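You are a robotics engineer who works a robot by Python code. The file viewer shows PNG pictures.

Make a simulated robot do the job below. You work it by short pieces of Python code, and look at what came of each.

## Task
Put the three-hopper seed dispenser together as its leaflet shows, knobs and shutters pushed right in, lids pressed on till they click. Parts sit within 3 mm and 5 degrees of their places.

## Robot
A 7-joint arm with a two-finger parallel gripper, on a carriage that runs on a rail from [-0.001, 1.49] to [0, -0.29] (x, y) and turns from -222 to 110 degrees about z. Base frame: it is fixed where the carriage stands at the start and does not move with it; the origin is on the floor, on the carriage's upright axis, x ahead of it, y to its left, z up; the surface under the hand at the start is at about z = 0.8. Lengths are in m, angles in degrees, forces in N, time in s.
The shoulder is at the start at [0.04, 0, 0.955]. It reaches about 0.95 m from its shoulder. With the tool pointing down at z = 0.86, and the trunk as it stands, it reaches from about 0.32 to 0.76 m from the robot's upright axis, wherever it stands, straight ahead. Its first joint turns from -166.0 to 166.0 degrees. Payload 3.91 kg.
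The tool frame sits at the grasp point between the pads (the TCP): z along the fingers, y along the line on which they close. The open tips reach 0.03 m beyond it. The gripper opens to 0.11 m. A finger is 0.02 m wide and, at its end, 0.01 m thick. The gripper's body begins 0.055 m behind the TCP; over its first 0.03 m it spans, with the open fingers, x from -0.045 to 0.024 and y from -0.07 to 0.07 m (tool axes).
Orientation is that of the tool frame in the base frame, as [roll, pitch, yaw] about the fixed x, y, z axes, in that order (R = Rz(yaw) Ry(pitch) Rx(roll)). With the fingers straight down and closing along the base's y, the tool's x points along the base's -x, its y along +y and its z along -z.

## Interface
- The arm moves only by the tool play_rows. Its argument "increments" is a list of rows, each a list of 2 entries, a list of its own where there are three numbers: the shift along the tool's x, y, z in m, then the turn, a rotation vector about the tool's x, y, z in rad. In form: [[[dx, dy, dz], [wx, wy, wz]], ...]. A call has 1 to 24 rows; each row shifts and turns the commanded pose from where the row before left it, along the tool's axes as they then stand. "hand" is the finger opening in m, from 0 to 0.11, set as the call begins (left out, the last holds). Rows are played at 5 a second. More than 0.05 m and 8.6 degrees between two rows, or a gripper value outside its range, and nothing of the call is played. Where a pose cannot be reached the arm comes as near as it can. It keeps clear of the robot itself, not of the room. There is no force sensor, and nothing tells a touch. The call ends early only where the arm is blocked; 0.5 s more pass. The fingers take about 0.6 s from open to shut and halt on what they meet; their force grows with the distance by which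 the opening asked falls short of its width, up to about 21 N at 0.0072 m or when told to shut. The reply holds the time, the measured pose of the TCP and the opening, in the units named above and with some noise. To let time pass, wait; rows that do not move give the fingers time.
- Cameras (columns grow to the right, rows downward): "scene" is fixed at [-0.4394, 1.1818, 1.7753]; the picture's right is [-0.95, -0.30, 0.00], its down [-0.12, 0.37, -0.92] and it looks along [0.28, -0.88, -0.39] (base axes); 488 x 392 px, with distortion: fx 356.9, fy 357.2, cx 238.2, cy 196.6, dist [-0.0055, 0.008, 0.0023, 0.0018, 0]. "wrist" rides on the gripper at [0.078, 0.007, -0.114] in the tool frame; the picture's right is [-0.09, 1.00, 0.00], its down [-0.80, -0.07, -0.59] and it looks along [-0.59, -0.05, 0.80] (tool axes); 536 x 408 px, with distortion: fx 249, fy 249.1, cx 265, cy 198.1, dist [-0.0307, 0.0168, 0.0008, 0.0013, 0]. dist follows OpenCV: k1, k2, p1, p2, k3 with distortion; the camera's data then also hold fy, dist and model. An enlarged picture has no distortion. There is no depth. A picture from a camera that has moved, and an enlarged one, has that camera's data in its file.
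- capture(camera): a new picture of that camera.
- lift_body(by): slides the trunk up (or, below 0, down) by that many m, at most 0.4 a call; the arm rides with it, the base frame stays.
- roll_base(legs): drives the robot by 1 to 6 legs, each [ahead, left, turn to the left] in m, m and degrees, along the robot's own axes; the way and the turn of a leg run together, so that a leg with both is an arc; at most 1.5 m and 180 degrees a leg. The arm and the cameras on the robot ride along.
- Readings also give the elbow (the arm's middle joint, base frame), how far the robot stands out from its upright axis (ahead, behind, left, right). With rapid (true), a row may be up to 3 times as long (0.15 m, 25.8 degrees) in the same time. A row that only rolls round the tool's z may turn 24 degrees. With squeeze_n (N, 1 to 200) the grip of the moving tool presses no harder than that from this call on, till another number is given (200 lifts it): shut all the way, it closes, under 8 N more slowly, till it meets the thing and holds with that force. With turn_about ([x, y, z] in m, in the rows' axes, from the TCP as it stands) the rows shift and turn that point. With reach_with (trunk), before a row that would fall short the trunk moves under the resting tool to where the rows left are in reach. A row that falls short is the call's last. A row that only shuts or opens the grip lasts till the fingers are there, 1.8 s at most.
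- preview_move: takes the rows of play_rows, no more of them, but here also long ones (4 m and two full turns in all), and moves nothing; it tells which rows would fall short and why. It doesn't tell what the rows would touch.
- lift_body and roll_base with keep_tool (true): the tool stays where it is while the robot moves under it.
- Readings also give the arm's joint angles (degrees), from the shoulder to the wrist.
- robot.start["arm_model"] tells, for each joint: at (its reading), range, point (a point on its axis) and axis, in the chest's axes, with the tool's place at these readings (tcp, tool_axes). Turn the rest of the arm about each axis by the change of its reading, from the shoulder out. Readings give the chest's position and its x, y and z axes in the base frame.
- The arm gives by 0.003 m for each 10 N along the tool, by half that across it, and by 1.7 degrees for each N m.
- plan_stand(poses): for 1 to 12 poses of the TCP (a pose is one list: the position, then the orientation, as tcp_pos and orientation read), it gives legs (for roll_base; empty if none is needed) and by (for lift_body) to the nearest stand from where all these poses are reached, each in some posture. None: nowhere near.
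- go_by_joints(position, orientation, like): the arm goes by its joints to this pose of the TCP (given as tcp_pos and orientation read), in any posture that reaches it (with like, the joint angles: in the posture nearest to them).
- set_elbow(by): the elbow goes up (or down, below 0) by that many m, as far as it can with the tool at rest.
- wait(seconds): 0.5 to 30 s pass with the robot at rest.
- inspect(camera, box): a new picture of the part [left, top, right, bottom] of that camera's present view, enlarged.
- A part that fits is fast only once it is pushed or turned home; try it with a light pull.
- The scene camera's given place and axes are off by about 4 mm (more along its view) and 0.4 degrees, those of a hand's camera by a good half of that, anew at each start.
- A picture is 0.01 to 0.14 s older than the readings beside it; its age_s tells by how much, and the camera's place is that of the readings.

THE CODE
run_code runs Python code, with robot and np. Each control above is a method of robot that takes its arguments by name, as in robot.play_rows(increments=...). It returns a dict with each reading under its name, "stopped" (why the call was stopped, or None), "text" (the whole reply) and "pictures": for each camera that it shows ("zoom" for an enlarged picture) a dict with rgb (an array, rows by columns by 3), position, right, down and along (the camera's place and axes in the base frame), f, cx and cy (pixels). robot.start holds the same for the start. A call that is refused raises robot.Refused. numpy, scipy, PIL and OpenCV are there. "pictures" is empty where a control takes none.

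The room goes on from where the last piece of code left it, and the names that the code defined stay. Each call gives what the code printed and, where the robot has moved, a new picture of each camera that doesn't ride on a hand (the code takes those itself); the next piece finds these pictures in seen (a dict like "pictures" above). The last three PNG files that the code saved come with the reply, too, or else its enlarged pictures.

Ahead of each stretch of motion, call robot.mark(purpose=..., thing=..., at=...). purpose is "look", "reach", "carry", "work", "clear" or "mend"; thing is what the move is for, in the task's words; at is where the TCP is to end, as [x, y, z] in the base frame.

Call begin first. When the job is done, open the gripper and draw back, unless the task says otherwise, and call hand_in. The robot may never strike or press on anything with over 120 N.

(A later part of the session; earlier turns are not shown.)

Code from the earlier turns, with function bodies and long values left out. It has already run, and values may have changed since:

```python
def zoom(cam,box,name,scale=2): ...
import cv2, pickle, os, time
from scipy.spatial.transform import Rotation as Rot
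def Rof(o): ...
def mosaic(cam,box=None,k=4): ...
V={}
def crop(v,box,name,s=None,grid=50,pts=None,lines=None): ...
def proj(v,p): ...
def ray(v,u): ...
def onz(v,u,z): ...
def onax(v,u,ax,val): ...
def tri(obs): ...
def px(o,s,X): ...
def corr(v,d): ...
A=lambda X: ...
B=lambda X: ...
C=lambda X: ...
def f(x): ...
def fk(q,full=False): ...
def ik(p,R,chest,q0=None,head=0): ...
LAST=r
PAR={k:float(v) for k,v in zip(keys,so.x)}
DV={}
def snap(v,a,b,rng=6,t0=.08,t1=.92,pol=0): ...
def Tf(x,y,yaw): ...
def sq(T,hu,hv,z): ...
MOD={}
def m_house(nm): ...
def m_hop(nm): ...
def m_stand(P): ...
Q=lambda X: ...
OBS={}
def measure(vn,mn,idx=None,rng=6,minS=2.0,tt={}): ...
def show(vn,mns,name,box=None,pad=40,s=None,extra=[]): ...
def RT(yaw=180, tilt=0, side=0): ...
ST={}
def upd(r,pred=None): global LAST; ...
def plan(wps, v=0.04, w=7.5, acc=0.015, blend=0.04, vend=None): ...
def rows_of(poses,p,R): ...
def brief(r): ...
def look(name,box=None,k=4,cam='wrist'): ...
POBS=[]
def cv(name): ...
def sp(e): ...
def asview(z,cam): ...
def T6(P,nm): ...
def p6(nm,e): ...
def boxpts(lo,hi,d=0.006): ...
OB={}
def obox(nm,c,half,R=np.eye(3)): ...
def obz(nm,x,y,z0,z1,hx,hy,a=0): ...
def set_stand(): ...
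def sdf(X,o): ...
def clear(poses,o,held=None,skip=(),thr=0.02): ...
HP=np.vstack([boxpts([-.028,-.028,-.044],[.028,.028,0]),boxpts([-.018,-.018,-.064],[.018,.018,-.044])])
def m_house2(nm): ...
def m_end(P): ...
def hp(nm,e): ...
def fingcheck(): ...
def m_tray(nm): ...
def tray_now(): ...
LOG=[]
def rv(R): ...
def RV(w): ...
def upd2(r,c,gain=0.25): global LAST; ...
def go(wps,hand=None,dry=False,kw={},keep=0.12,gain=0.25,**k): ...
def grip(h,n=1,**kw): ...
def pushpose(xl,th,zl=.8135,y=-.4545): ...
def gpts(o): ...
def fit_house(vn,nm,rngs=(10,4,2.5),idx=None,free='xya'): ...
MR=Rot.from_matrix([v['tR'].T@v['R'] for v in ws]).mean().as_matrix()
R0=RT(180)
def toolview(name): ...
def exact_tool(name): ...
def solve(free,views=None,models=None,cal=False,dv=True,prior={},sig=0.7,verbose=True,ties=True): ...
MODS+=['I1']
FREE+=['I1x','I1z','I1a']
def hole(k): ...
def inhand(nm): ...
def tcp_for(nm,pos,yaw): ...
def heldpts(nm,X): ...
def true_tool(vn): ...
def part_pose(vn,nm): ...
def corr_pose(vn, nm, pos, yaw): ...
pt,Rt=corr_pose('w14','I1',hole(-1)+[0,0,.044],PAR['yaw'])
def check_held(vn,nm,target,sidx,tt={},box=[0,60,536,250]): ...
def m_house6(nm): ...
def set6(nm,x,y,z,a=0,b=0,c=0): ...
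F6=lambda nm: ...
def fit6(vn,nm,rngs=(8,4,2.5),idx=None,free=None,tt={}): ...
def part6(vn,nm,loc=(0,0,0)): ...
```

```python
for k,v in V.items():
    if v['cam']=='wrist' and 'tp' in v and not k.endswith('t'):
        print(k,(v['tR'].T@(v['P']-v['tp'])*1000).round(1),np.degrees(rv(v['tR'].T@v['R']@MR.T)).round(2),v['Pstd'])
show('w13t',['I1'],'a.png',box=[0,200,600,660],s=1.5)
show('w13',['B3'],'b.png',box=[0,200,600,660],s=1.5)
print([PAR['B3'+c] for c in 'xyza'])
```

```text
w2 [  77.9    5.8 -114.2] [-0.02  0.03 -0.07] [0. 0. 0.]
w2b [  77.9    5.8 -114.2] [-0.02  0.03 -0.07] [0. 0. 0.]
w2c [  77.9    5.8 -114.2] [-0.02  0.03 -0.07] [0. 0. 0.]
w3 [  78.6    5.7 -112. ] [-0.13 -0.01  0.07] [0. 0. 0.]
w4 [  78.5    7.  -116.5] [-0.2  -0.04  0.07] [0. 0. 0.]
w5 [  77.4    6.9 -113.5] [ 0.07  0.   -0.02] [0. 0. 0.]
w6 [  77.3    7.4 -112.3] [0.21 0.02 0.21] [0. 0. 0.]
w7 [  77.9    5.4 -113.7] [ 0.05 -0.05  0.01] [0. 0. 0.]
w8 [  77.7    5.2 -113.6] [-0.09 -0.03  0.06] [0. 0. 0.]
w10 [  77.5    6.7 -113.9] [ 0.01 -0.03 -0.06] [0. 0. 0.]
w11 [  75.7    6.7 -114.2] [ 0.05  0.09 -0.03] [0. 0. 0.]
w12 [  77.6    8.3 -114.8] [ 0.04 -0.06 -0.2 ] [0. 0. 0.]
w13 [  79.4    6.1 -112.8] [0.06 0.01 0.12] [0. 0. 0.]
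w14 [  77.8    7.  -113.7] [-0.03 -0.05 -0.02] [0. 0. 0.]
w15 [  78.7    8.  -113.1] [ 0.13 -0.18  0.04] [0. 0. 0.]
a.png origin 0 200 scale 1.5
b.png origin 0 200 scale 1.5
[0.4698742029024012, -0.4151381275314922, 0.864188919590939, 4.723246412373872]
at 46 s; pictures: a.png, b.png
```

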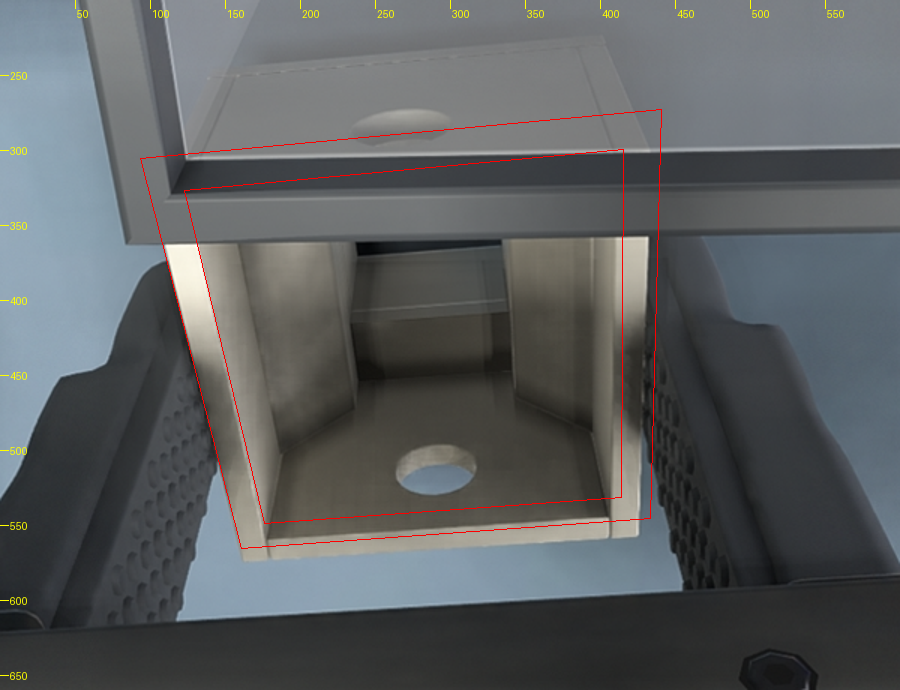

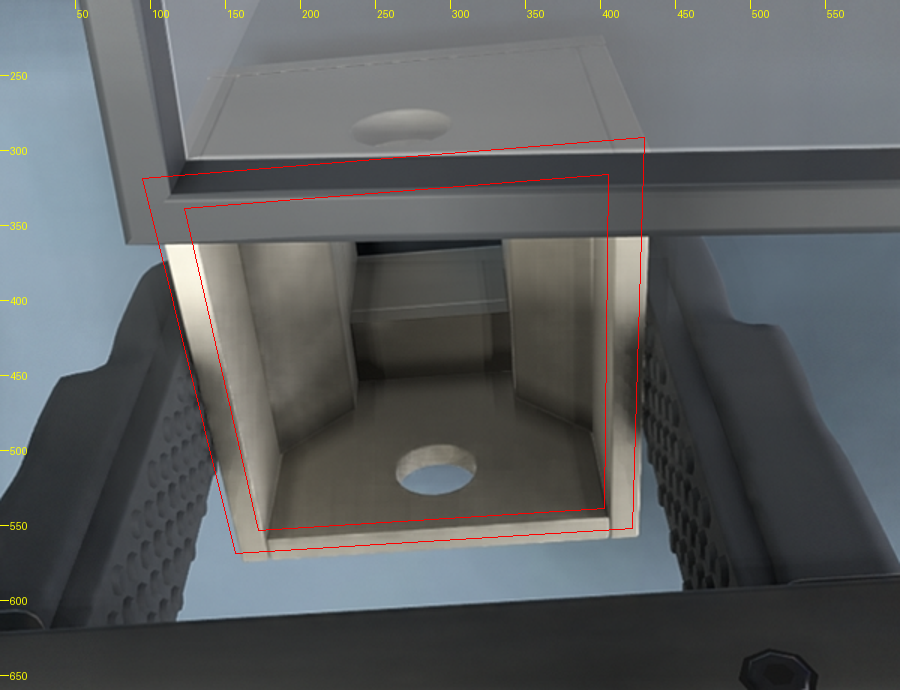

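```python
for k in [('w13t','I1'),('w14t','I1'),('w15t','I1'),('w14t','J0')]: OBS.pop(k,None)
MODS.remove('I1'); FREE=[k for k in FREE if not k.startswith('I1')]
MP=np.array([.0780,.0068,-.1139])
def gradimg(vn):
    v=V[vn]
    if 'gx' not in v:
        I=cv2.GaussianBlur(v['rgb'].astype(np.float32),(0,0),1.3); v['gx']=cv2.Sobel(I,-1,1,0)/8; v['gy']=cv2.Sobel(I,-1,0,1)/8
    return v['gx'],v['gy']
def score(vn,v,S):
    gx,gy=gradimg(vn); U=proj(v,S); d=U[:,1]-U[:,0]; L=np.linalg.norm(d,axis=1); nn=np.c_[-d[:,1],d[:,0]]/L[:,None]
    X=(U[:,:1]+d[:,None]*np.linspace(.08,.92,24)[None,:,None]).astype(np.float32)
    a=cv2.remap(gx,X[...,0],X[...,1],cv2.INTER_LINEAR); b=cv2.remap(gy,X[...,0],X[...,1],cv2.INTER_LINEAR)
    g=np.linalg.norm(a*nn[:,0,None,None]+b*nn[:,1,None,None],axis=2)/1.73
    return (np.sqrt(np.minimum(g,15)).mean(1)*np.sqrt(L)).sum()/np.sqrt(L).sum()
import itertools
def coarse(vn,nm,ranges,idx=None):
    v=cv(vn); P=dict(PAR); best=[]; ks=list(ranges)
    for c in itertools.product(*[np.arange(-r,r+1e-9,s) for r,s in ranges.values()]):
        for k,x in zip(ks,c): P[k]=PAR[k]+x
        S=np.array(MOD[nm](P)); best.append((score(vn,v,S if idx is None else S[idx]),c))
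    s,c=max(best)
    for k,x in zip(ks,c): PAR[k]+=x
    return s
for vn in('w13','w14','w15'): toolview(vn)
set6('J0',-.002,0,-.007); coarse('w14t','J0',{'J0x':(.005,.0003),'J0z':(.003,.0005)}); fit6('w14t','J0',rngs=(3,2))
fit6('w15t','J1',rngs=(2,))
print('before',(part6('w14','J0',(0,0,-.064))[0]-hole(-1))*1000)
def rel6(nm): return R0.T@np.array([PAR[nm+'x'],PAR[nm+'y'],PAR[nm+'z']]), R0.T@Rof([PAR[nm+'x_r'],PAR[nm+'y_r'],PAR[nm+'z_r']])
def tcp6(nm,pos,Rp):
    t,Rr=rel6(nm); R=Rp@Rr.T; return np.array(pos)-R@t,R
def held6(nm,X): t,Rr=rel6(nm); return X@Rr.T+t
def corr6(vn,nm,pos,Rp):
    p,R=true_tool(vn); pt,Rt=tcp6(nm,pos,Rp); return ST['p']+(pt-p),Rt@R.T@ST['R']
RST=Rof([0,0,PAR['yaw']])
pt,Rt=tcp6('J1',hole(0)+[0,0,.044],RST); print(pt,Rot.from_matrix(Rt).as_euler('xyz',degrees=True))
print(ik(pt+[0,0,.05],Rt,np.array([0,-.293,1.055]),np.array(LAST['joint angles'])))
ST['p'],ST['R']=ST['cp'].copy(),ST['cR'].copy()
W=[(ST['p']+[-.002,0,.036],ST['R'],.015),(pt+[0,0,.055],Rt),(pt+[0,0,.026],Rt,.015)]
po=go(W,dry=True,v=.03,blend=.015); clear(po,.056,held6('J1',HP))
```

```text
J0x=-0.0016(0.0001) J0y=0.0004(0.0001) J0z=-0.0056(0.0001) J0x_r=-0.22(0.18) J0y_r=-0.14(0.12) J0z_r=-0.07(0.11)
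w14t/J0 n11 0.2 
J1x=-0.0061(0.0001) J1y=0.0003(0.0000) J1z=0.0035(0.0001) J1x_r=0.03(0.16) J1y_r=-8.95(0.11) J1z_r=0.00(0.08)
w15t/J1 n11 0.2 ; w15t/J1.pt n6 0.6 
before [ 5.8458  0.6143 10.1256]
[ 0.6915 -0.4542  0.9698] [-179.9714   -8.9508 -179.922 ]
(array([ 12.5,  57.3,  -2.3,  39.7,  -0.3,  91.7, -13.9]), 0.0)
9 every row is in reach
clear(9 rows): held-shelf -6@0
at 46 s; pictures: scene
```

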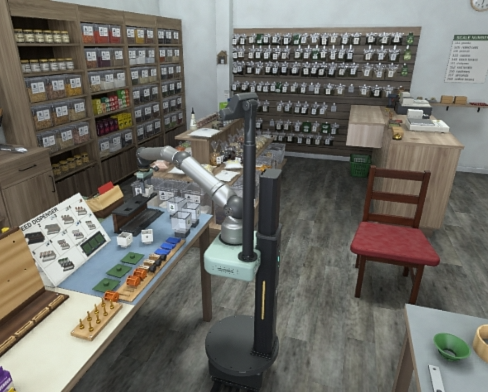

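```python
robot.mark(purpose='mend',thing='first housing: level it and seat it in the middle hole',at=pt.round(4).tolist())
go(W,v=.03,blend=.015)
def m_seams(P):
    T=Tf(P['x0'],P['y0'],P['yaw']); h,L,zs=P['h'],P['L'],P['zs']
    return [(T(-h,-L,zs),T(-h,L,zs)),(T(h,-L,zs),T(h,L,zs))]
def fit_view(vn,mods,rngs=(7,3,2),verbose=True):
    # mods: {model:(idx,tt)} ; finds this view's pose against the known models
    for g in rngs:
        for m,(idx,tt) in mods.items(): measure(vn,m,idx,rng=g,tt=tt)
        rp=solve([],views=[vn],models=list(mods),ties=False,verbose=verbose and g==rngs[-1])
    return rp
def report6(vn,nm,target,tip=(0,0,-.064)):
    p,Rp=part6(vn,nm); q,_=part6(vn,nm,tip); print('top off',((p-target)*1000).round(1),'tip off',((q-target-RST@tip)*1000).round(1),'ang',Rot.from_matrix(Rp@RST.T).as_euler('xyz',degrees=True).round(2),'DV',(DV.get(vn,np.zeros(6))*1000).round(1))
look('w16',[20,40,520,250],3); tv=toolview('w16')
coarse(tv,'J1',{'J1x':(.002,.0004),'J1z':(.002,.0005)}); fit6(tv,'J1',rngs=(3,2))
print(fit_view('w16',{'stand':([0,1,2,3,8,9,10,11,12,14,26],{14:(.55,.9)})}))
report6('w16','J1',hole(0)+[0,0,.044])
def show2(vn,nm,mods,name,box=None,s=None):
    p,R=true_tool(vn); ex=[tuple(p+R@R0.T@a for a in l) for l in MOD[nm](PAR)]
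    H,W_=V[vn]['rgb'].shape[:2]; show(vn,mods,name,box=box or [0,0,W_,H],s=s,extra=ex)
MOD['shelf']=lambda P:m_stand(P)[:16]
show2('w16','J1',['shelf'],'a.png')
```

```text
t 48.3 tcp [0.6909, -0.4558, 0.9939] [179.7, -9.0, -179.7] open 0.0557 q [9.9, 57.8, -9.0, 43.1, 5.4, 88.3, -16.3] chest z 1.055 
   to target mm [-0.6 -1.6 -1.9] deg [0.32 0.05 0.17] | to cmd [-0.6 -1.6 -1.9] [0.32 0.05 0.17]
J1x=-0.0066(0.0001) J1y=0.0004(0.0001) J1z=0.0045(0.0001) J1x_r=0.01(0.21) J1y_r=-9.65(0.12) J1z_r=0.09(0.09)
w16t/J1 n11 0.3 

w16/stand n11 0.3 
{('w16', 'stand'): {0: [0.2, 0.5], 1: [0.2, -0.5], 2: [0.3, 0.0], 3: [0.0, -0.5], 8: [0.1, 0.2], 9: [0.7, 0.4], 10: [-0.2, -0.1], 11: [0.3, 0.6], 12: [0.1, 0.2], 14: [0.3, 0.4], 26: [-1.4, -0.8]}}
top off [-0.3 -1.1 26.2] tip off [ 0.4 -0.9 26.2] ang [ 0.25 -0.66  0.27] DV [ 0.7  0.5 -0.5 -0.5  0.4  0. ]
a.png origin 0 0 scale 0.8
at 48 s; pictures: scene, a.png
```

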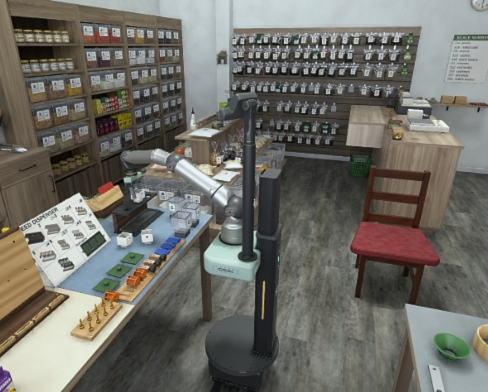

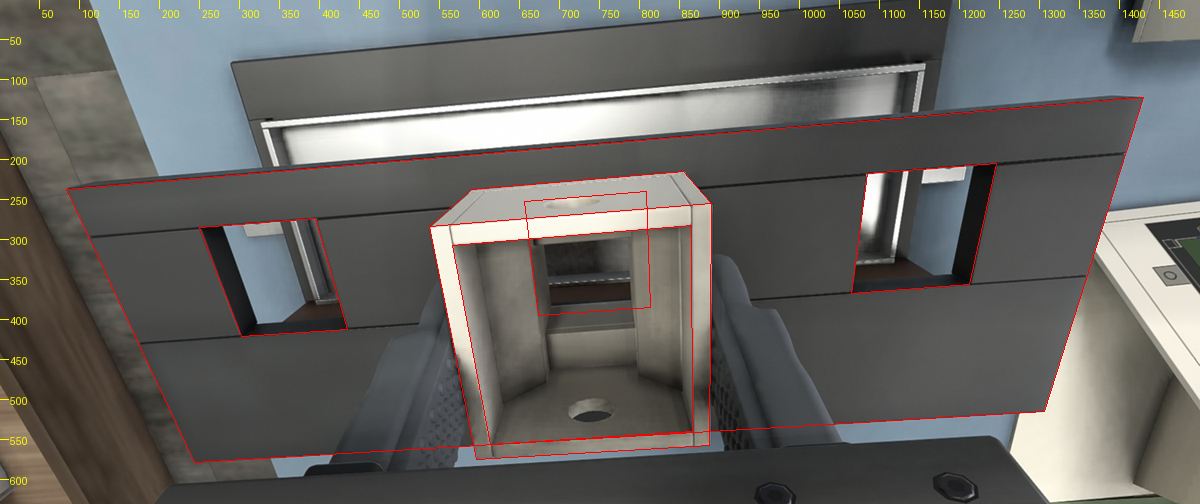

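```python
pt,Rt=corr6('w16','J1',hole(0)+[0,0,.044],RST)
go([(pt+[0,0,.022],Rt),(pt+[0,0,-.002],Rt)],v=.008,acc=.005,blend=.002,gain=0,keep=9)
look('w17',[20,40,520,250],3); tv=toolview('w17')
coarse(tv,'J1',{'J1x':(.003,.0004),'J1z':(.006,.0005)}); fit6(tv,'J1',rngs=(4,2))
fit_view('w17',{'stand':([0,1,2,3,8,9,10,11,12,14,26],{14:(.65,.9),12:(.6,.98),26:(.6,.98)})})
report6('w17','J1',hole(0)+[0,0,.044]); show2('w17','J1',['shelf'],'a.png')
```

```text
t 49.9 tcp [0.6911, -0.4545, 0.969] [-179.9, -9.8, 179.8] open 0.0557 q [9.5, 59.4, -9.1, 44.3, 5.2, 86.2, -15.6] chest z 1.0551 
   to target mm [-0.   0.2  3.3] deg [-0.15  0.14 -0.16] | to cmd [-0.5 -1.   1.9] [ 0.09  0.18 -0.03]
J1x=-0.0067(0.0001) J1y=0.0004(0.0001) J1z=0.0045(0.0001) J1x_r=0.02(0.21) J1y_r=-9.75(0.12) J1z_r=0.10(0.09)
w17t/J1 n11 0.2 

w17/stand n10 0.3 
top off [ 0.3  0.8 -0. ] tip off [ 0.2  0.7 -0. ] ang [-0.09  0.09 -0.26] DV [ 0.1 -0.6  0.3  0.5 -0.5  0. ]
a.png origin 0 0 scale 0.8
at 50 s; pictures: scene, a.png
```

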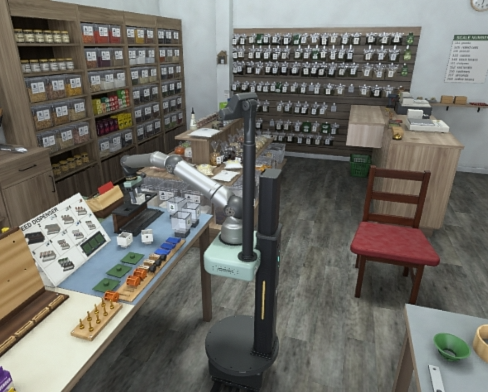

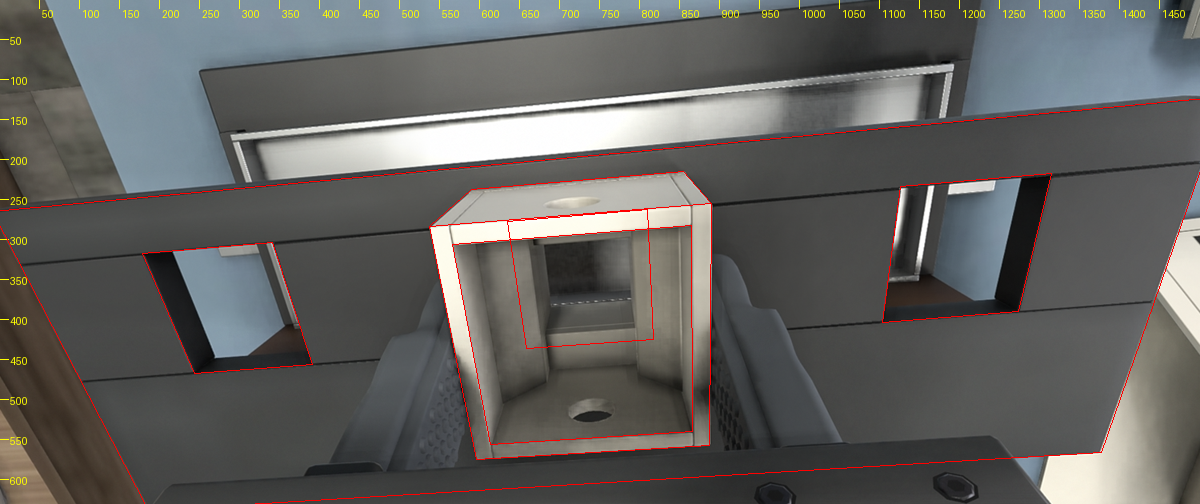

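```python
c=hole(0); obz('h0',c[0],c[1],.93,.974,.028,.028)
robot.mark(purpose='clear',thing='first housing',at=(ST['p']+[0,0,.055]).round(4).tolist())
grip(0.07,squeeze_n=7)
robot.mark(purpose='reach',thing='second housing',at=[PAR['Ax'],PAR['Ay'],.869])
RA=RT(PAR['Aa'])
W=[(ST['p']+[0,0,.06],ST['R'],.025),([.55,-.29,1.01],None),([PAR['Ax'],PAR['Ay'],.965],RA),([PAR['Ax'],PAR['Ay'],.915],RA,.025)]
po=plan(W,blend=.025); clear(po,.07)
go(W,blend=.025)
def locate_house(vn,nm,box=[170,30,370,230]):
    look(vn,box,3); coarse(vn,nm,{nm+'x':(.005,.0005),nm+'y':(.005,.0005)}); fit_house(vn,nm,rngs=(4,2))
    p,R=true_tool(vn); print('view pose - cmd',((p-ST['cp'])*1000).round(1),np.degrees(rv(R@ST['cR'].T)).round(2))
PAR.update(A2x=PAR['Ax'],A2y=PAR['Ay'],A2a=PAR['Aa']-180); MOD['A2']=m_house('A2')
locate_house('w18','A2'); show('w18',['A2'],'a.png',box=[0,0,600,600],s=1.2)
```

```text
t 50.5 tcp [0.6927, -0.4531, 0.9656] [-179.9, -9.8, 179.8] open 0.0696 q [9.5, 59.4, -9.1, 44.4, 5.2, 86.1, -15.6] chest z 1.055 
clear(15 rows): fing-h0 5@2, fing-shelf 6@0
t 53.8 tcp [0.5215, -0.2568, 0.9149] [-179.9, 0.1, 119.9] open 0.0696 q [-20.2, 30.6, -19.4, 110.2, 14.6, 41.6, 52.3] chest z 1.0548 
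   to target mm [ 2.1 -0.6 -0.1] deg [-0.14  0.04 -0.06] | to cmd [ 2.1 -0.6 -0.1] [-0.14  0.04 -0.06]
A2x=0.5189(0.0001) A2y=-0.2560(0.0001) A2a=-59.98(0.13)
w18/A2 n8 0.3 
view pose - cmd [-0.4  0.1 -0.3] [-0.03  0.03 -0.08]
a.png origin 0 0 scale 1.2
at 54 s; pictures: scene, a.png
```

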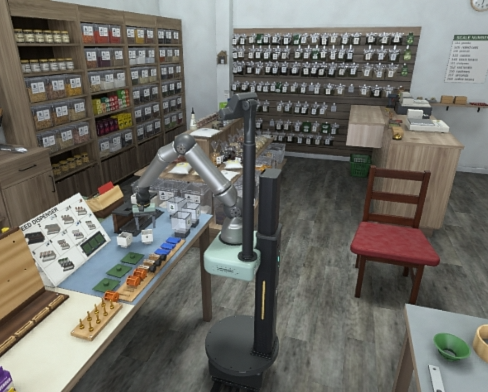

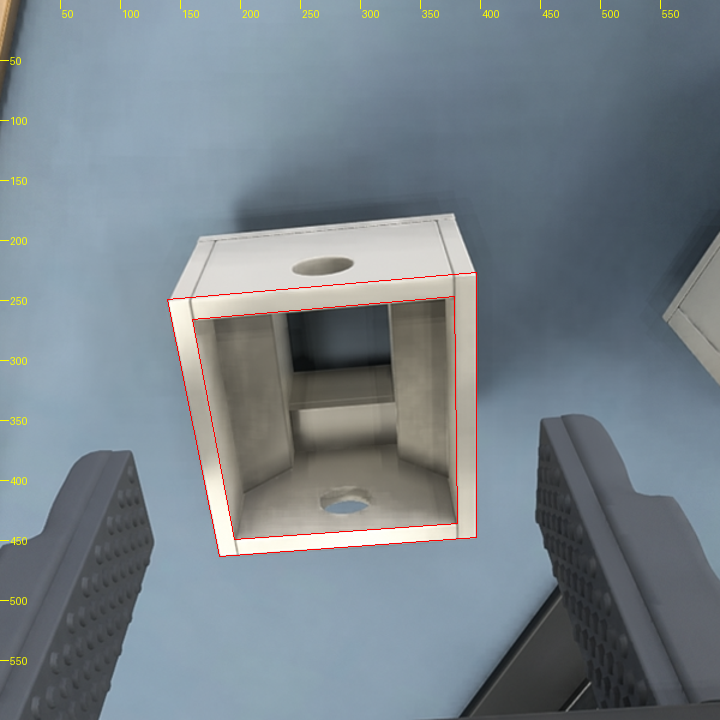

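```python
def upd2(r,c,gain=0.15):
    global LAST
    LAST=r; p=np.array(r['tcp_pos']); R=Rof(r['orientation']); ST['mp'],ST['mR'],ST['open']=p,R,r['opening']
    e=p-c[0]; w=rv(R@c[1].T); LOG.append((r['clock'],e,w))
    if r['stopped']: gain=1
    ST['cp']=c[0]+gain*e; ST['cR']=RV(gain*w)@c[1]; ST['p'],ST['R']=ST['cp'].copy(),ST['cR'].copy(); return e,w
def go(wps,hand=None,dry=False,kw={},gain=0.15,**k):
    cm=plan(wps,**k); p,R=ST['cp'],ST['cR']
    if dry:
        rows=rows_of(cm[::int(np.ceil(len(cm)/23))]+[cm[-1]],p,R); t=robot.preview_move(increments=rows)['text']; print(len(cm),t); return cm
    nch=int(np.ceil(len(cm)/24))
    for c in np.array_split(np.arange(len(cm)),nch):
        ch=[cm[i] for i in c]; a=dict(increments=rows_of(ch,p,R),**kw)
        if hand is not None: a['hand']=hand
        r=robot.play_rows(**a); p,R=ch[-1]
        if r['stopped']: break
    e,w=upd2(r,(p,R),gain); brief(r); print('   meas-cmd',(e*1000).round(1),np.degrees(w).round(2))
    if r['stopped']: print(r['text']); raise RuntimeError('stopped')
    return r
ST['p'],ST['R']=ST['cp'].copy(),ST['cR'].copy()
def via_view(vn,pt,Rt):
    p,R=true_tool(vn); return ST['p']+(np.array(pt)-p),Rt@R.T@ST['R']
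def grab_house(vn,nm,vn2,jn):
    pt,Rt=via_view(vn,[PAR[nm+'x'],PAR[nm+'y'],.868],RT(180+PAR[nm+'a']))
    go([(pt+[0,0,.03],Rt),(pt,Rt)],v=.025,blend=.01)
    grip(0.051,squeeze_n=6)
    look(vn2,[170,30,370,250],3); tv=toolview(vn2); set6(jn,0,0.0003,-.004); MOD[jn]=m_house6(jn)
    coarse(tv,jn,{jn+'x':(.005,.0004),jn+'z':(.004,.0005)}); fit6(tv,jn,rngs=(3,2)); show(tv,[jn],'a.png',s=1.6)
grab_house('w18','A2','w19','J2')
```

```text
t 55.0 tcp [0.5184, -0.2574, 0.8684] [-180.0, 0.0, 119.9] open 0.0696 q [-18.4, 35.4, -17.2, 111.4, 17.0, 35.6, 50.2] chest z 1.0548 
   meas-cmd [-0.9 -1.4  0.1] [-0.03  0.03 -0.2 ]
t 56.4 tcp [0.5184, -0.2572, 0.8686] [179.9, 0.2, 120.4] open 0.056 q [-18.3, 35.3, -17.1, 111.4, 16.9, 35.6, 49.8] chest z 1.0548 
J2x=0.0004(0.0001) J2y=0.0003(0.0001) J2z=-0.0043(0.0001) J2x_r=-0.07(0.19) J2y_r=0.04(0.13) J2z_r=0.03(0.11)
w19t/J2 n11 0.2 
a.png origin 61 193 scale 1.6
at 56 s; pictures: scene, a.png
```

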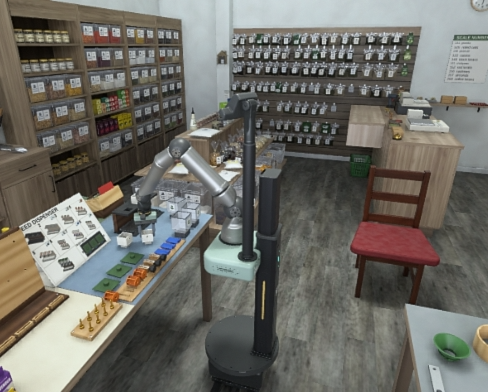

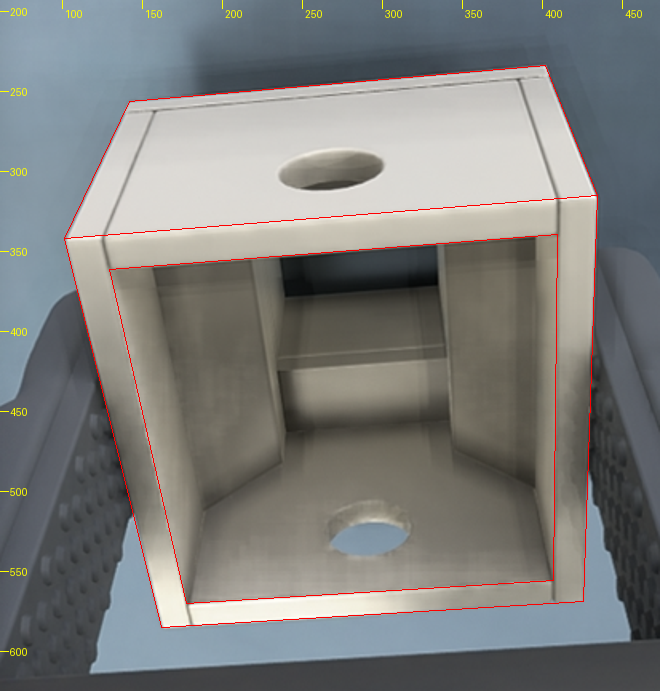

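```python
v=cv('w19t'); T=T6(PAR,'J2'); Rj=Rof([PAR['J2x_r'],PAR['J2y_r'],PAR['J2z_r']])
def onplane(v,u,p0,n): d=ray(v,u); return v['P']+d*((p0-v['P'])@n)/(d@n)
for X,uu in [((278,174),-.028),((384,166),-.028),((330,149),-.028),((333,190),-.028),((328,531),.024),((411,525),.024),((369,501),.024),((371,556),.024)]:
    print(Rj.T@(onplane(v,px((61,193),1.6,X),T(uu,0,0),Rj[:,0])-T(0,0,0))*1000)
OB.pop('A')
def carry_house(jn,k,mid,vn,sidx,tt,what):
    pt,Rt=tcp6(jn,hole(k)+[0,0,.044],RST)
    robot.mark(purpose='carry',thing=what,at=pt.round(4).tolist())
    W=[(ST['p']+[0,0,.07],ST['R'])]+mid+[(pt+[0,0,.07],Rt),(pt+[0,0,.027],Rt,.02)]
    po=plan(W); clear(po,.056,held6(jn,HP)); go(W,kw=dict(squeeze_n=14))
    look(vn,[20,50,520,250],3); tv=toolview(vn)
    coarse(tv,jn,{jn+'x':(.002,.0004),jn+'z':(.002,.0005)}); fit6(tv,jn,rngs=(3,2))
    fit_view(vn,{'stand':(sidx,tt)}); report6(vn,jn,hole(k)+[0,0,.044]); show2(vn,jn,['shelf'],'a.png')
carry_house('J2',-1,[([.57,-.42,1.03],None),([.63,-.54,1.05],None)],'w20',[12,15,14,26,8,9,11],{12:(.02,.25),26:(.02,.25),15:(.45,.95),14:(.5,.62),9:(.02,.15),11:(.85,.98)},'second housing')
```

```text
[-28.      -6.0173 -13.2545]
[-28.       6.0826 -13.0156]
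[-28.      -0.2117 -19.8219]
[-28.       0.3997  -7.1999]
[ 24.      -5.6066 -13.4623]
[ 24.       6.0147 -13.5695]
[ 24.       0.1692 -19.8372]
[24.      0.3899 -7.3302]
clear(16 rows): held-table 2@0, held-shelf 7@15
t 60.0 tcp [0.6853, -0.5571, 1.0061] [-180.0, -0.1, -179.9] open 0.0557 q [18.6, 56.1, -9.3, 44.4, 7.8, 80.0, -25.5] chest z 1.0548 
   meas-cmd [-0.4  1.3  0.6] [-0.07  0.14  0.05]
J2x=0.0004(0.0001) J2y=0.0004(0.0001) J2z=-0.0042(0.0001) J2x_r=-0.08(0.18) J2y_r=0.10(0.12) J2z_r=0.10(0.11)
w20t/J2 n11 0.2 

w20/stand n5 0.2 
top off [ 0.5  0.8 27.4] tip off [ 0.3  0.7 27.4] ang [-0.1   0.12  0.2 ] DV [ 0.7 -0.6  0.   0.5  0.5  0.1]
a.png origin 0 0 scale 0.8
at 60 s; pictures: scene, a.png
```

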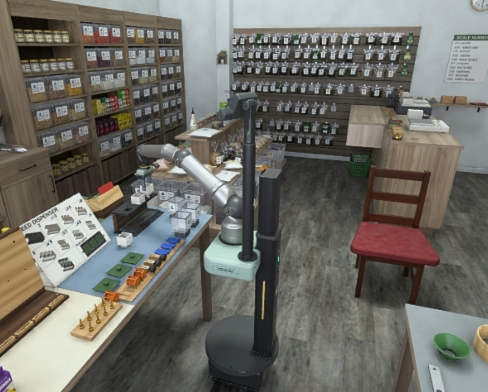

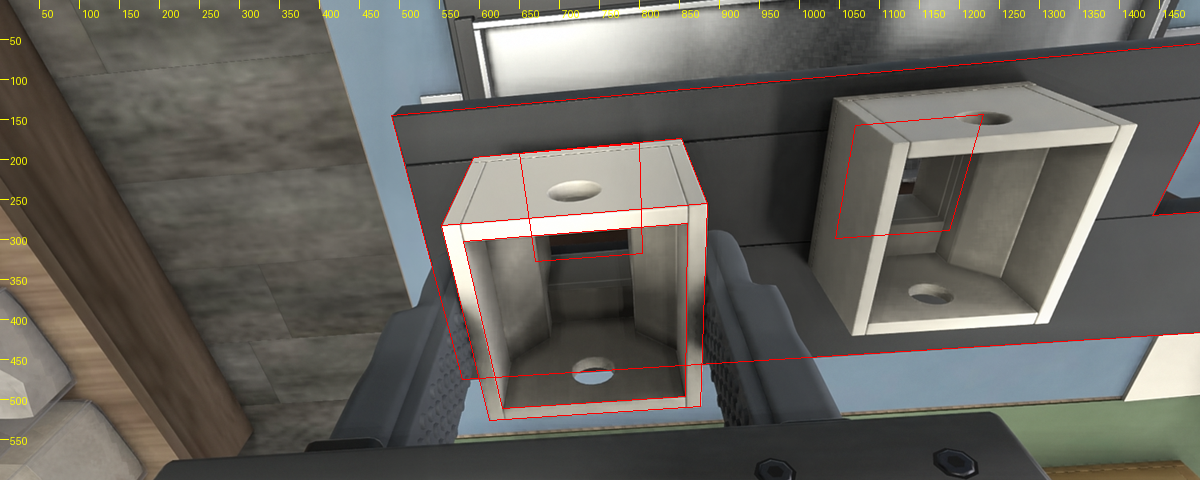

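```python
def seat_house(vn,jn,k,vn2,sidx,tt):
    pt,Rt=corr6(vn,jn,hole(k)+[0,0,.044],RST)
    go([(pt+[0,0,.023],Rt),(pt+[0,0,-.0015],Rt)],v=.009,acc=.005,blend=.002,gain=0)
    look(vn2,[20,50,520,250],3); tv=toolview(vn2)
    coarse(tv,jn,{jn+'x':(.003,.0004),jn+'z':(.006,.0005)}); fit6(tv,jn,rngs=(4,2))
    fit_view(vn2,{'stand':(sidx,tt)}); report6(vn2,jn,hole(k)+[0,0,.044]); show2(vn2,jn,['shelf'],'a.png')
seat_house('w20','J2',-1,'w21',[12,15,14,26],{12:(.02,.25),26:(.02,.25),15:(.6,.95),14:(.5,.6)})
```

```text
t 61.4 tcp [0.6857, -0.5577, 0.9792] [-180.0, 0.0, -179.9] open 0.0557 q [18.6, 57.1, -9.1, 46.8, 7.9, 76.5, -25.7] chest z 1.0549 
   meas-cmd [0.5 1.3 2.4] [-0.16  0.14  0.24]
J2x=0.0005(0.0001) J2y=0.0004(0.0001) J2z=-0.0043(0.0001) J2x_r=-0.09(0.18) J2y_r=0.07(0.12) J2z_r=0.13(0.11)
w21t/J2 n11 0.2 

w21/stand n4 0.3 
top off [0.7 0.  0.1] tip off [ 0.7 -0.1  0.1] ang [-0.1  -0.01  0.07] DV [-0.4 -0.2 -0.   0.1 -0.3 -0.3]
a.png origin 0 0 scale 0.8
at 61 s; pictures: scene, a.png
```

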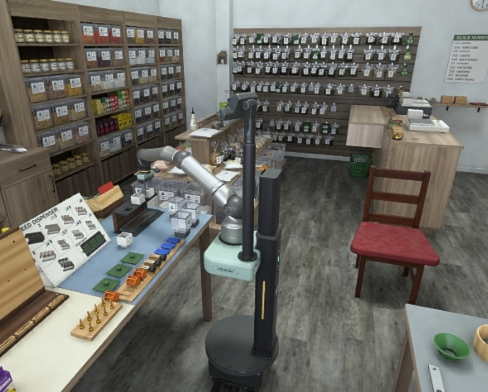

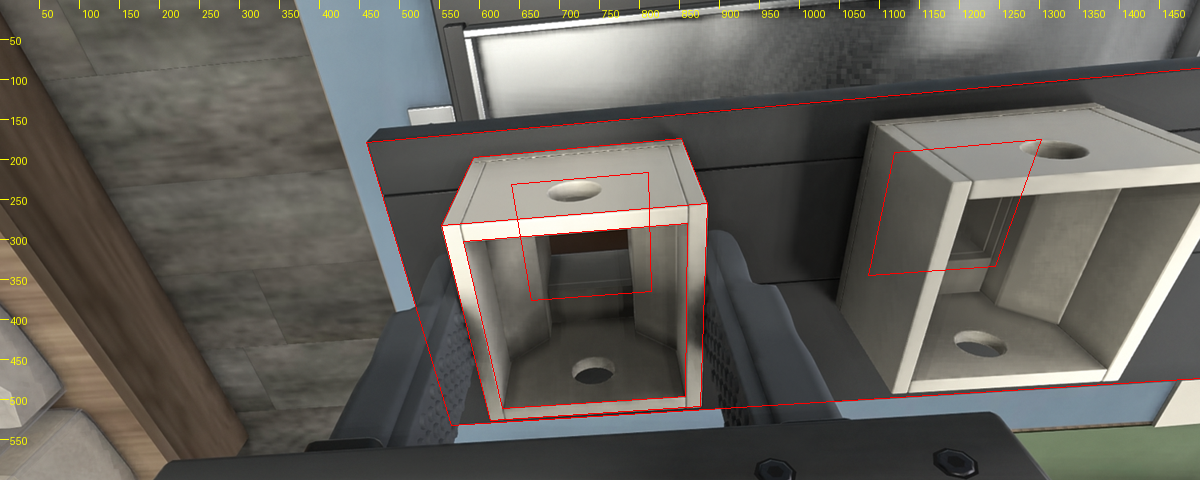

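```python
c=hole(-1); obz('h-1',c[0],c[1],.93,.974,.028,.028)
robot.mark(purpose='clear',thing='second housing',at=(ST['p']+[0,0,.05]).round(4).tolist())
grip(0.07,squeeze_n=7)
robot.mark(purpose='reach',thing='third housing',at=[PAR['C2x'],PAR['C2y'],.868])
W=[(ST['p']+[0,0,.055],ST['R'],.025),([.625,-.22,1.01],None),([PAR['C2x'],PAR['C2y'],.96],RT(180)),([PAR['C2x'],PAR['C2y'],.915],RT(180),.025)]
po=plan(W,blend=.025); clear(po,.07)
go(W,blend=.025)
locate_house('w22','C2'); show('w22',['C2'],'a.png',box=[0,0,600,600],s=1.2)
```

```text
t 62.0 tcp [0.6856, -0.5582, 0.9772] [179.9, 0.0, -179.9] open 0.0695 q [18.6, 57.0, -9.1, 47.2, 7.9, 76.2, -25.7] chest z 1.0548 
clear(16 rows): fing-h-1 6@0, fing-h0 17@7, fing-shelf 19@0
t 65.6 tcp [0.6116, -0.1885, 0.9155] [-180.0, -0.1, -179.9] open 0.0695 q [-15.5, 41.0, -7.3, 88.1, 6.2, 51.2, 5.8] chest z 1.0536 
   meas-cmd [-0.4  1.5  0.5] [-0.   0.1  0.1]
C2x=0.6135(0.0001) C2y=-0.1898(0.0001) C2a=0.05(0.13)
w22/C2 n8 0.3 
view pose - cmd [0.8 0.3 0.2] [-0.   -0.13  0.07]
a.png origin 0 0 scale 1.2
at 66 s; pictures: scene, a.png
```

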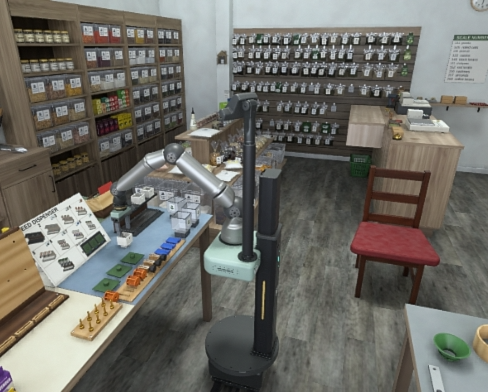

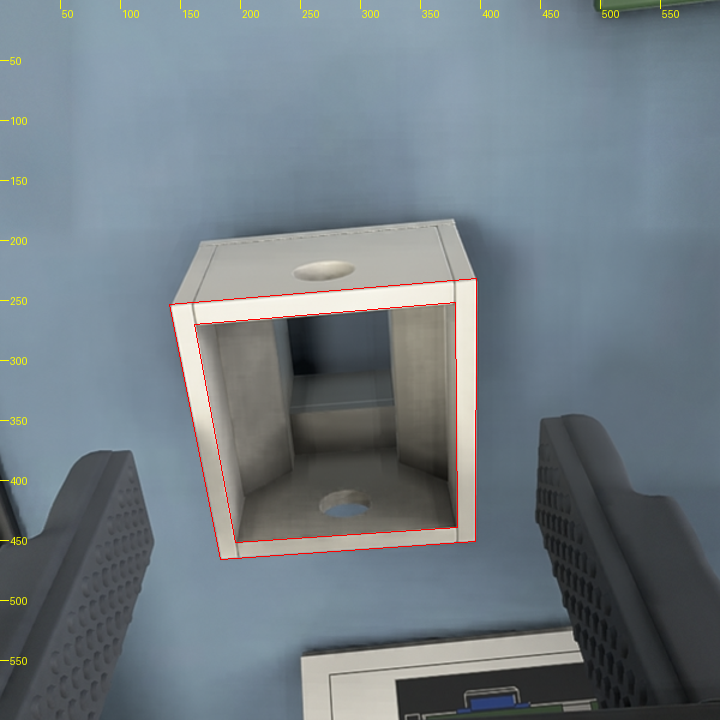

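```python
grab_house('w22','C2','w23','J3')
os.replace('a.png','b.png')
assert abs(ST['open']-.056)<.001 and abs(PAR['J3y_r'])<1 and abs(PAR['J3x'])<.002
OB.pop('C')
carry_house('J3',1,[([.63,-.23,1.03],None)],'w24',[12,13,14,26],{12:(.75,.98),26:(.75,.98),13:(.05,.4),14:(.25,.5)},'third housing')
```

```text
t 66.9 tcp [0.6116, -0.1883, 0.8692] [-180.0, 0.0, -179.9] open 0.0695 q [-15.0, 45.2, -6.7, 88.9, 6.6, 46.2, 5.4] chest z 1.0536 
   meas-cmd [-1.1  1.8  1.4] [-0.   -0.13  0.11]
t 68.2 tcp [0.6116, -0.1883, 0.8691] [-180.0, 0.0, -179.9] open 0.0556 q [-15.1, 45.2, -6.7, 88.9, 6.6, 46.2, 5.4] chest z 1.0536 
J3x=0.0005(0.0001) J3y=0.0004(0.0001) J3z=-0.0051(0.0001) J3x_r=-0.05(0.18) J3y_r=0.14(0.12) J3z_r=-0.04(0.11)
w23t/J3 n11 0.2 
a.png origin 62 193 scale 1.6
clear(12 rows): held-table 1@0, held-shelf 7@11
t 71.1 tcp [0.6856, -0.3499, 1.0059] [-180.0, 0.0, -179.9] open 0.0556 q [-0.5, 45.3, -10.1, 64.9, 7.7, 70.3, -9.5] chest z 1.0573 
   meas-cmd [ 0.3  0.3 -0.4] [-0.05  0.14 -0.02]
J3x=0.0005(0.0001) J3y=0.0004(0.0001) J3z=-0.0051(0.0001) J3x_r=-0.02(0.18) J3y_r=0.16(0.13) J3z_r=-0.02(0.11)
w24t/J3 n11 0.2 

w24/stand n3 0.2 
top off [ 0.2 -0.4 27. ] tip off [ 0.2 -0.4 27. ] ang [-0.03 -0.01 -0.01] DV [ 0.1 -0.3 -0.2  0.3  0.1 -0. ]
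a.png origin 0 0 scale 0.8
at 71 s; pictures: scene, b.png, a.png
```

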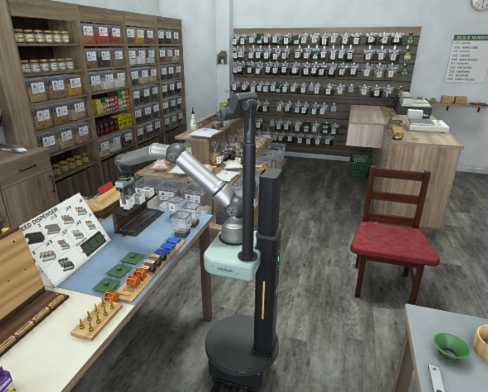

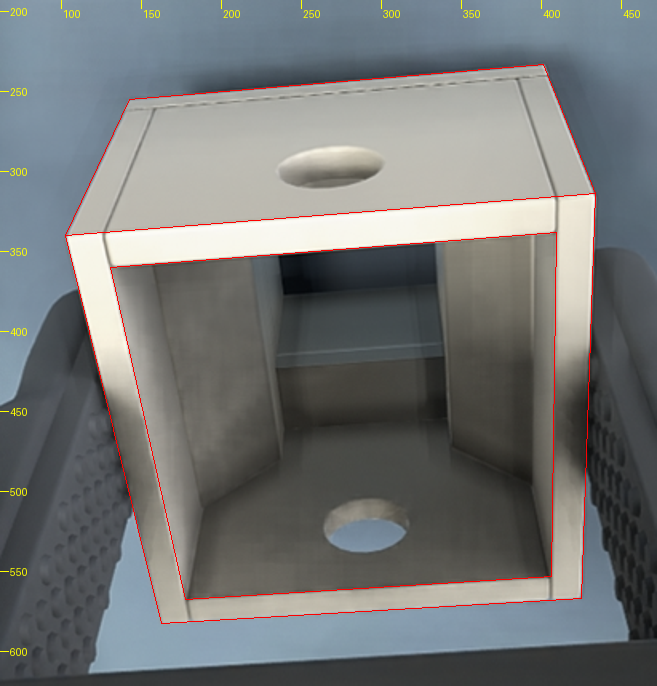

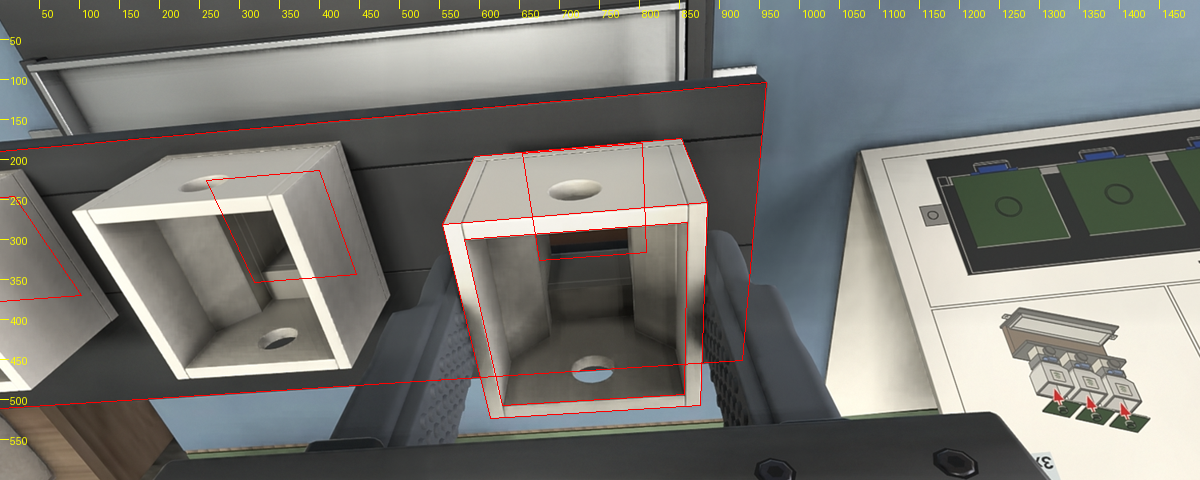

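```python
seat_house('w24','J3',1,'w25',[12,13,14,26],{12:(.75,.98),26:(.75,.98),13:(.05,.3),14:(.27,.5)})
c=hole(1); obz('h1',c[0],c[1],.93,.974,.028,.028)
V['s25']=mosaic('scene',[95,245,175,315],6)
crop(V['s25'],[20,140,300,400],'b.png',4)
crop(V['w0'],[1200,0,1850,300],'c.png',1.8)
```

```text
t 72.2 tcp [0.6842, -0.35, 0.98] [-180.0, 0.0, -179.9] open 0.0556 q [-0.6, 46.5, -9.8, 67.1, 7.8, 66.9, -9.6] chest z 1.0573 
   meas-cmd [-1.  -0.2  2.3] [-0.07  0.11 -0.03]
J3x=0.0006(0.0001) J3y=0.0004(0.0000) J3z=-0.0051(0.0001) J3x_r=-0.04(0.18) J3y_r=0.09(0.13) J3z_r=-0.02(0.11)
w25t/J3 n11 0.2 

w25/stand n4 0.3 
top off [-0.5  0.7  0. ] tip off [-0.4  0.7  0. ] ang [ 0.05 -0.07  0.01] DV [ 0.6 -0.1 -0.7 -0.1  0.5 -0.3]
a.png origin 0 0 scale 0.8
at 72 s; pictures: scene, a.png, b.png, c.png
```

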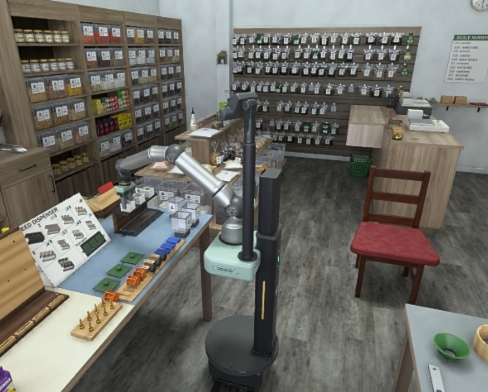

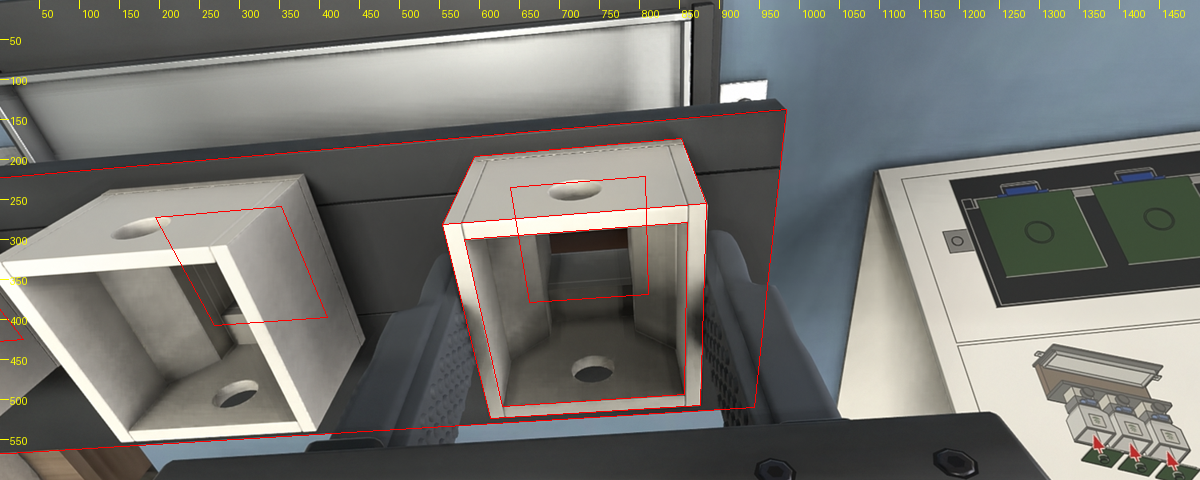

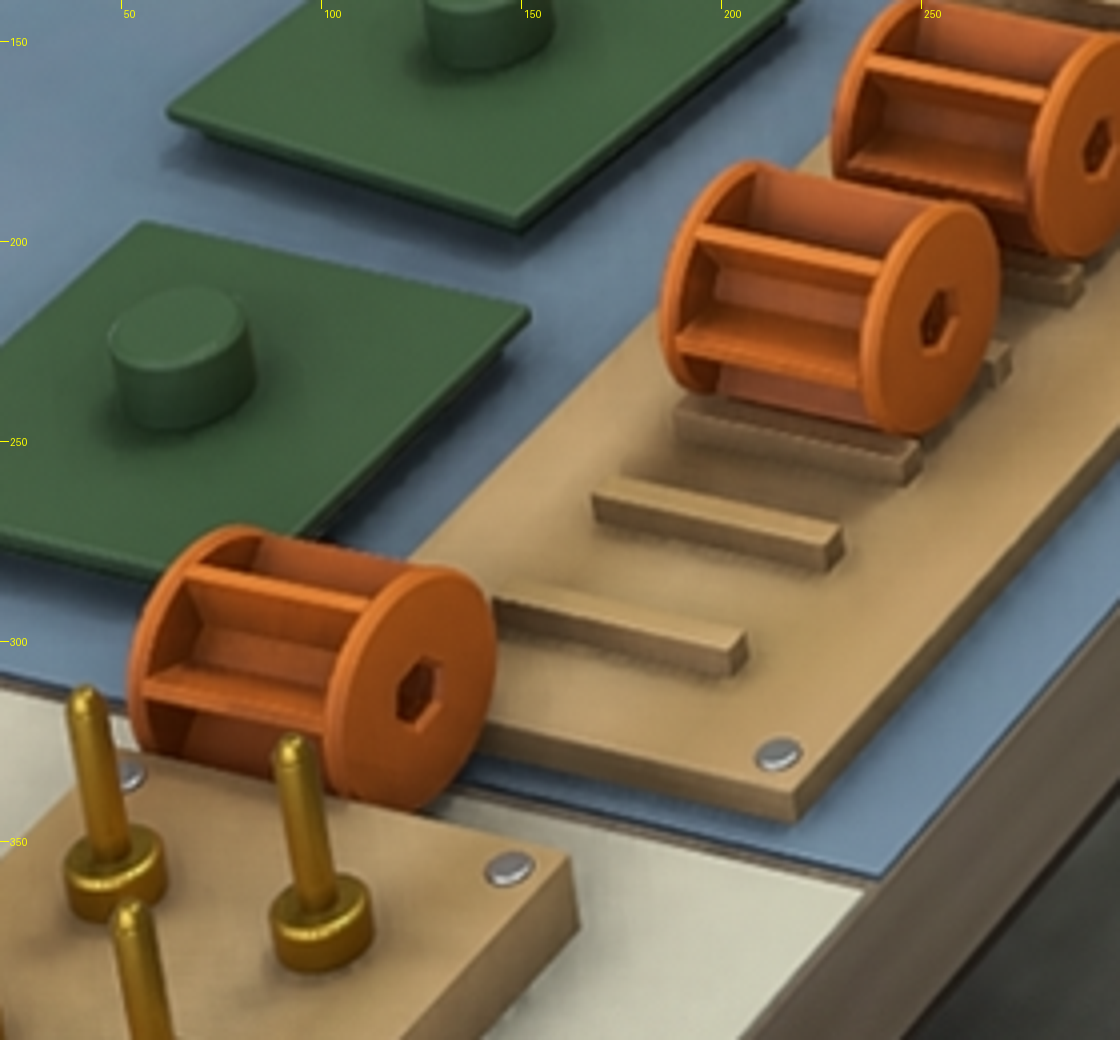

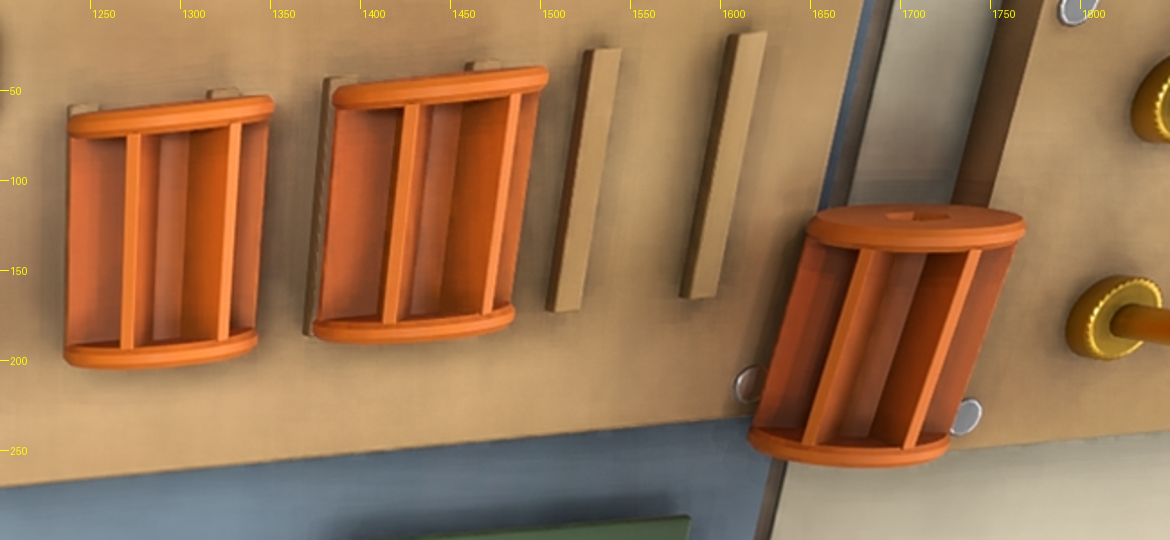

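```python
def TR(P,nm):
    R=Rof([0,P.get(nm+'y_r',0),P[nm+'z_r']]); t=np.array([P[nm+'x'],P[nm+'y'],P[nm+'z']]); ro=P[nm+'x_r']
    # angle is counted from straight up toward +v
    return lambda u,r,a,w=0:R@np.array([u,r*np.sin(np.radians(a+ro))+w*np.cos(np.radians(a+ro)),r*np.cos(np.radians(a+ro))-w*np.sin(np.radians(a+ro))])+t
def rp_(nm,e):
    c=compile(e,'e','eval'); return lambda P:TR(P,nm)(*eval(c,{},P))
PAR.update(rR=.0215,rL=.023,rd=.004,rv=.021,rt=.0014)
for nm,y in(('R1',.047),('R2',.10),('R3',.205)): set6(nm,.38,y,.83)
PAR['R3x']=.41
cw=lambda X:np.array(px((1200,0),1.8,X)); cs=lambda X:np.array(px((20,140),4,X))
for nm,A_,B_,S2,S3,C_ in [('R1',((134,134),(127,349)),((235,124),(223,340)),((872,62),(1045,97)),((850,162),(1028,197)),(1100,148)),
   ('R2',((411,104),(390,323)),((515,95),(488,314)),((700,232),(880,268)),((680,342),(858,380)),(937,322)),
   ('R3',((867,250),(809,444)),((973,251),(910,447)),((188,570),(365,606)),((146,688),(325,722)),(418,694))]:
    for X,e in [(A_[0],'-rL+rd,rv,-30'),(A_[1],'rL-rd,rv,-30'),(B_[0],'-rL+rd,rv,30'),(B_[1],'rL-rd,rv,30')]: POBS.append(('w0',nm,rp_(nm,e),cw(X)))
    for X,e in [(S2[0],'rL-rd,rv,30'),(S2[1],'-rL+rd,rv,30'),(S3[0],'rL-rd,rv,90'),(S3[1],'-rL+rd,rv,90'),(C_,'-rL,0,0')]: POBS.append(('s25',nm,rp_(nm,e),cs(X)))
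solve([nm+c for nm in('R1','R2','R3') for c in('x','y','z','x_r','z_r')]+['rL','rd','rv'],models=['R1','R2','R3'],dv=False,ties=False)
def m_rot(nm,a0=-90,a1=90):
    def g(P):
        T=TR(P,nm); L,d,R,t,r=P['rL'],P['rd'],P['rR'],P['rt'],P['rv']; S=[]
        for a in(-90,-30,30,90):
            for w in(-t,t): S.append((T(-L+d,r,a,w),T(L-d,r,a,w)))     #0-7
        aa=np.arange(-90,91,15)
        for u in(-L,-L+d,L-d,L): S+=[(T(u,R,a-P[nm+'x_r']),T(u,R,b-P[nm+'x_r'])) for a,b in zip(aa[:-1],aa[1:])]  #8-55
        return S
    return g
for nm in('R1','R2','R3'): MOD[nm]=m_rot(nm)
show('w0',['R1','R2','R3'],'a.png',box=[1200,0,1850,300],s=1.8)
z=zoom('scene',[132,248,172,280],'b.png',2.4)
crop(V['w0'],[810,0,1210,310],'c.png',3)
```

```text
R1x=0.3802(0.0002) R1y=0.0435(0.0006) R1z=0.8317(0.0005) R1x_r=-0.75(1.98) R1z_r=0.06(0.47) R2x=0.3802(0.0002) R2y=0.0991(0.0006) R2z=0.8313(0.0004) R2x_r=-1.86(1.76) R2z_r=0.41(0.48) R3x=0.4150(0.0002) R3y=0.2053(0.0006) R3z=0.8216(0.0004) R3x_r=-15.39(1.92) R3z_r=-3.48(0.53) rL=0.0217(0.0005) rd=0.0031(0.0005) rv=0.0201(0.0002)
w0/R1.pt n4 0.2 ; s25/R1.pt n5 0.4 ; w0/R2.pt n4 0.3 ; s25/R2.pt n5 0.3 ; w0/R3.pt n4 0.5 ; s25/R3.pt n5 0.7 [23, 25]
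a.png origin 1200 0 scale 1.8
at 72 s; pictures: a.png, b.png, c.png
```

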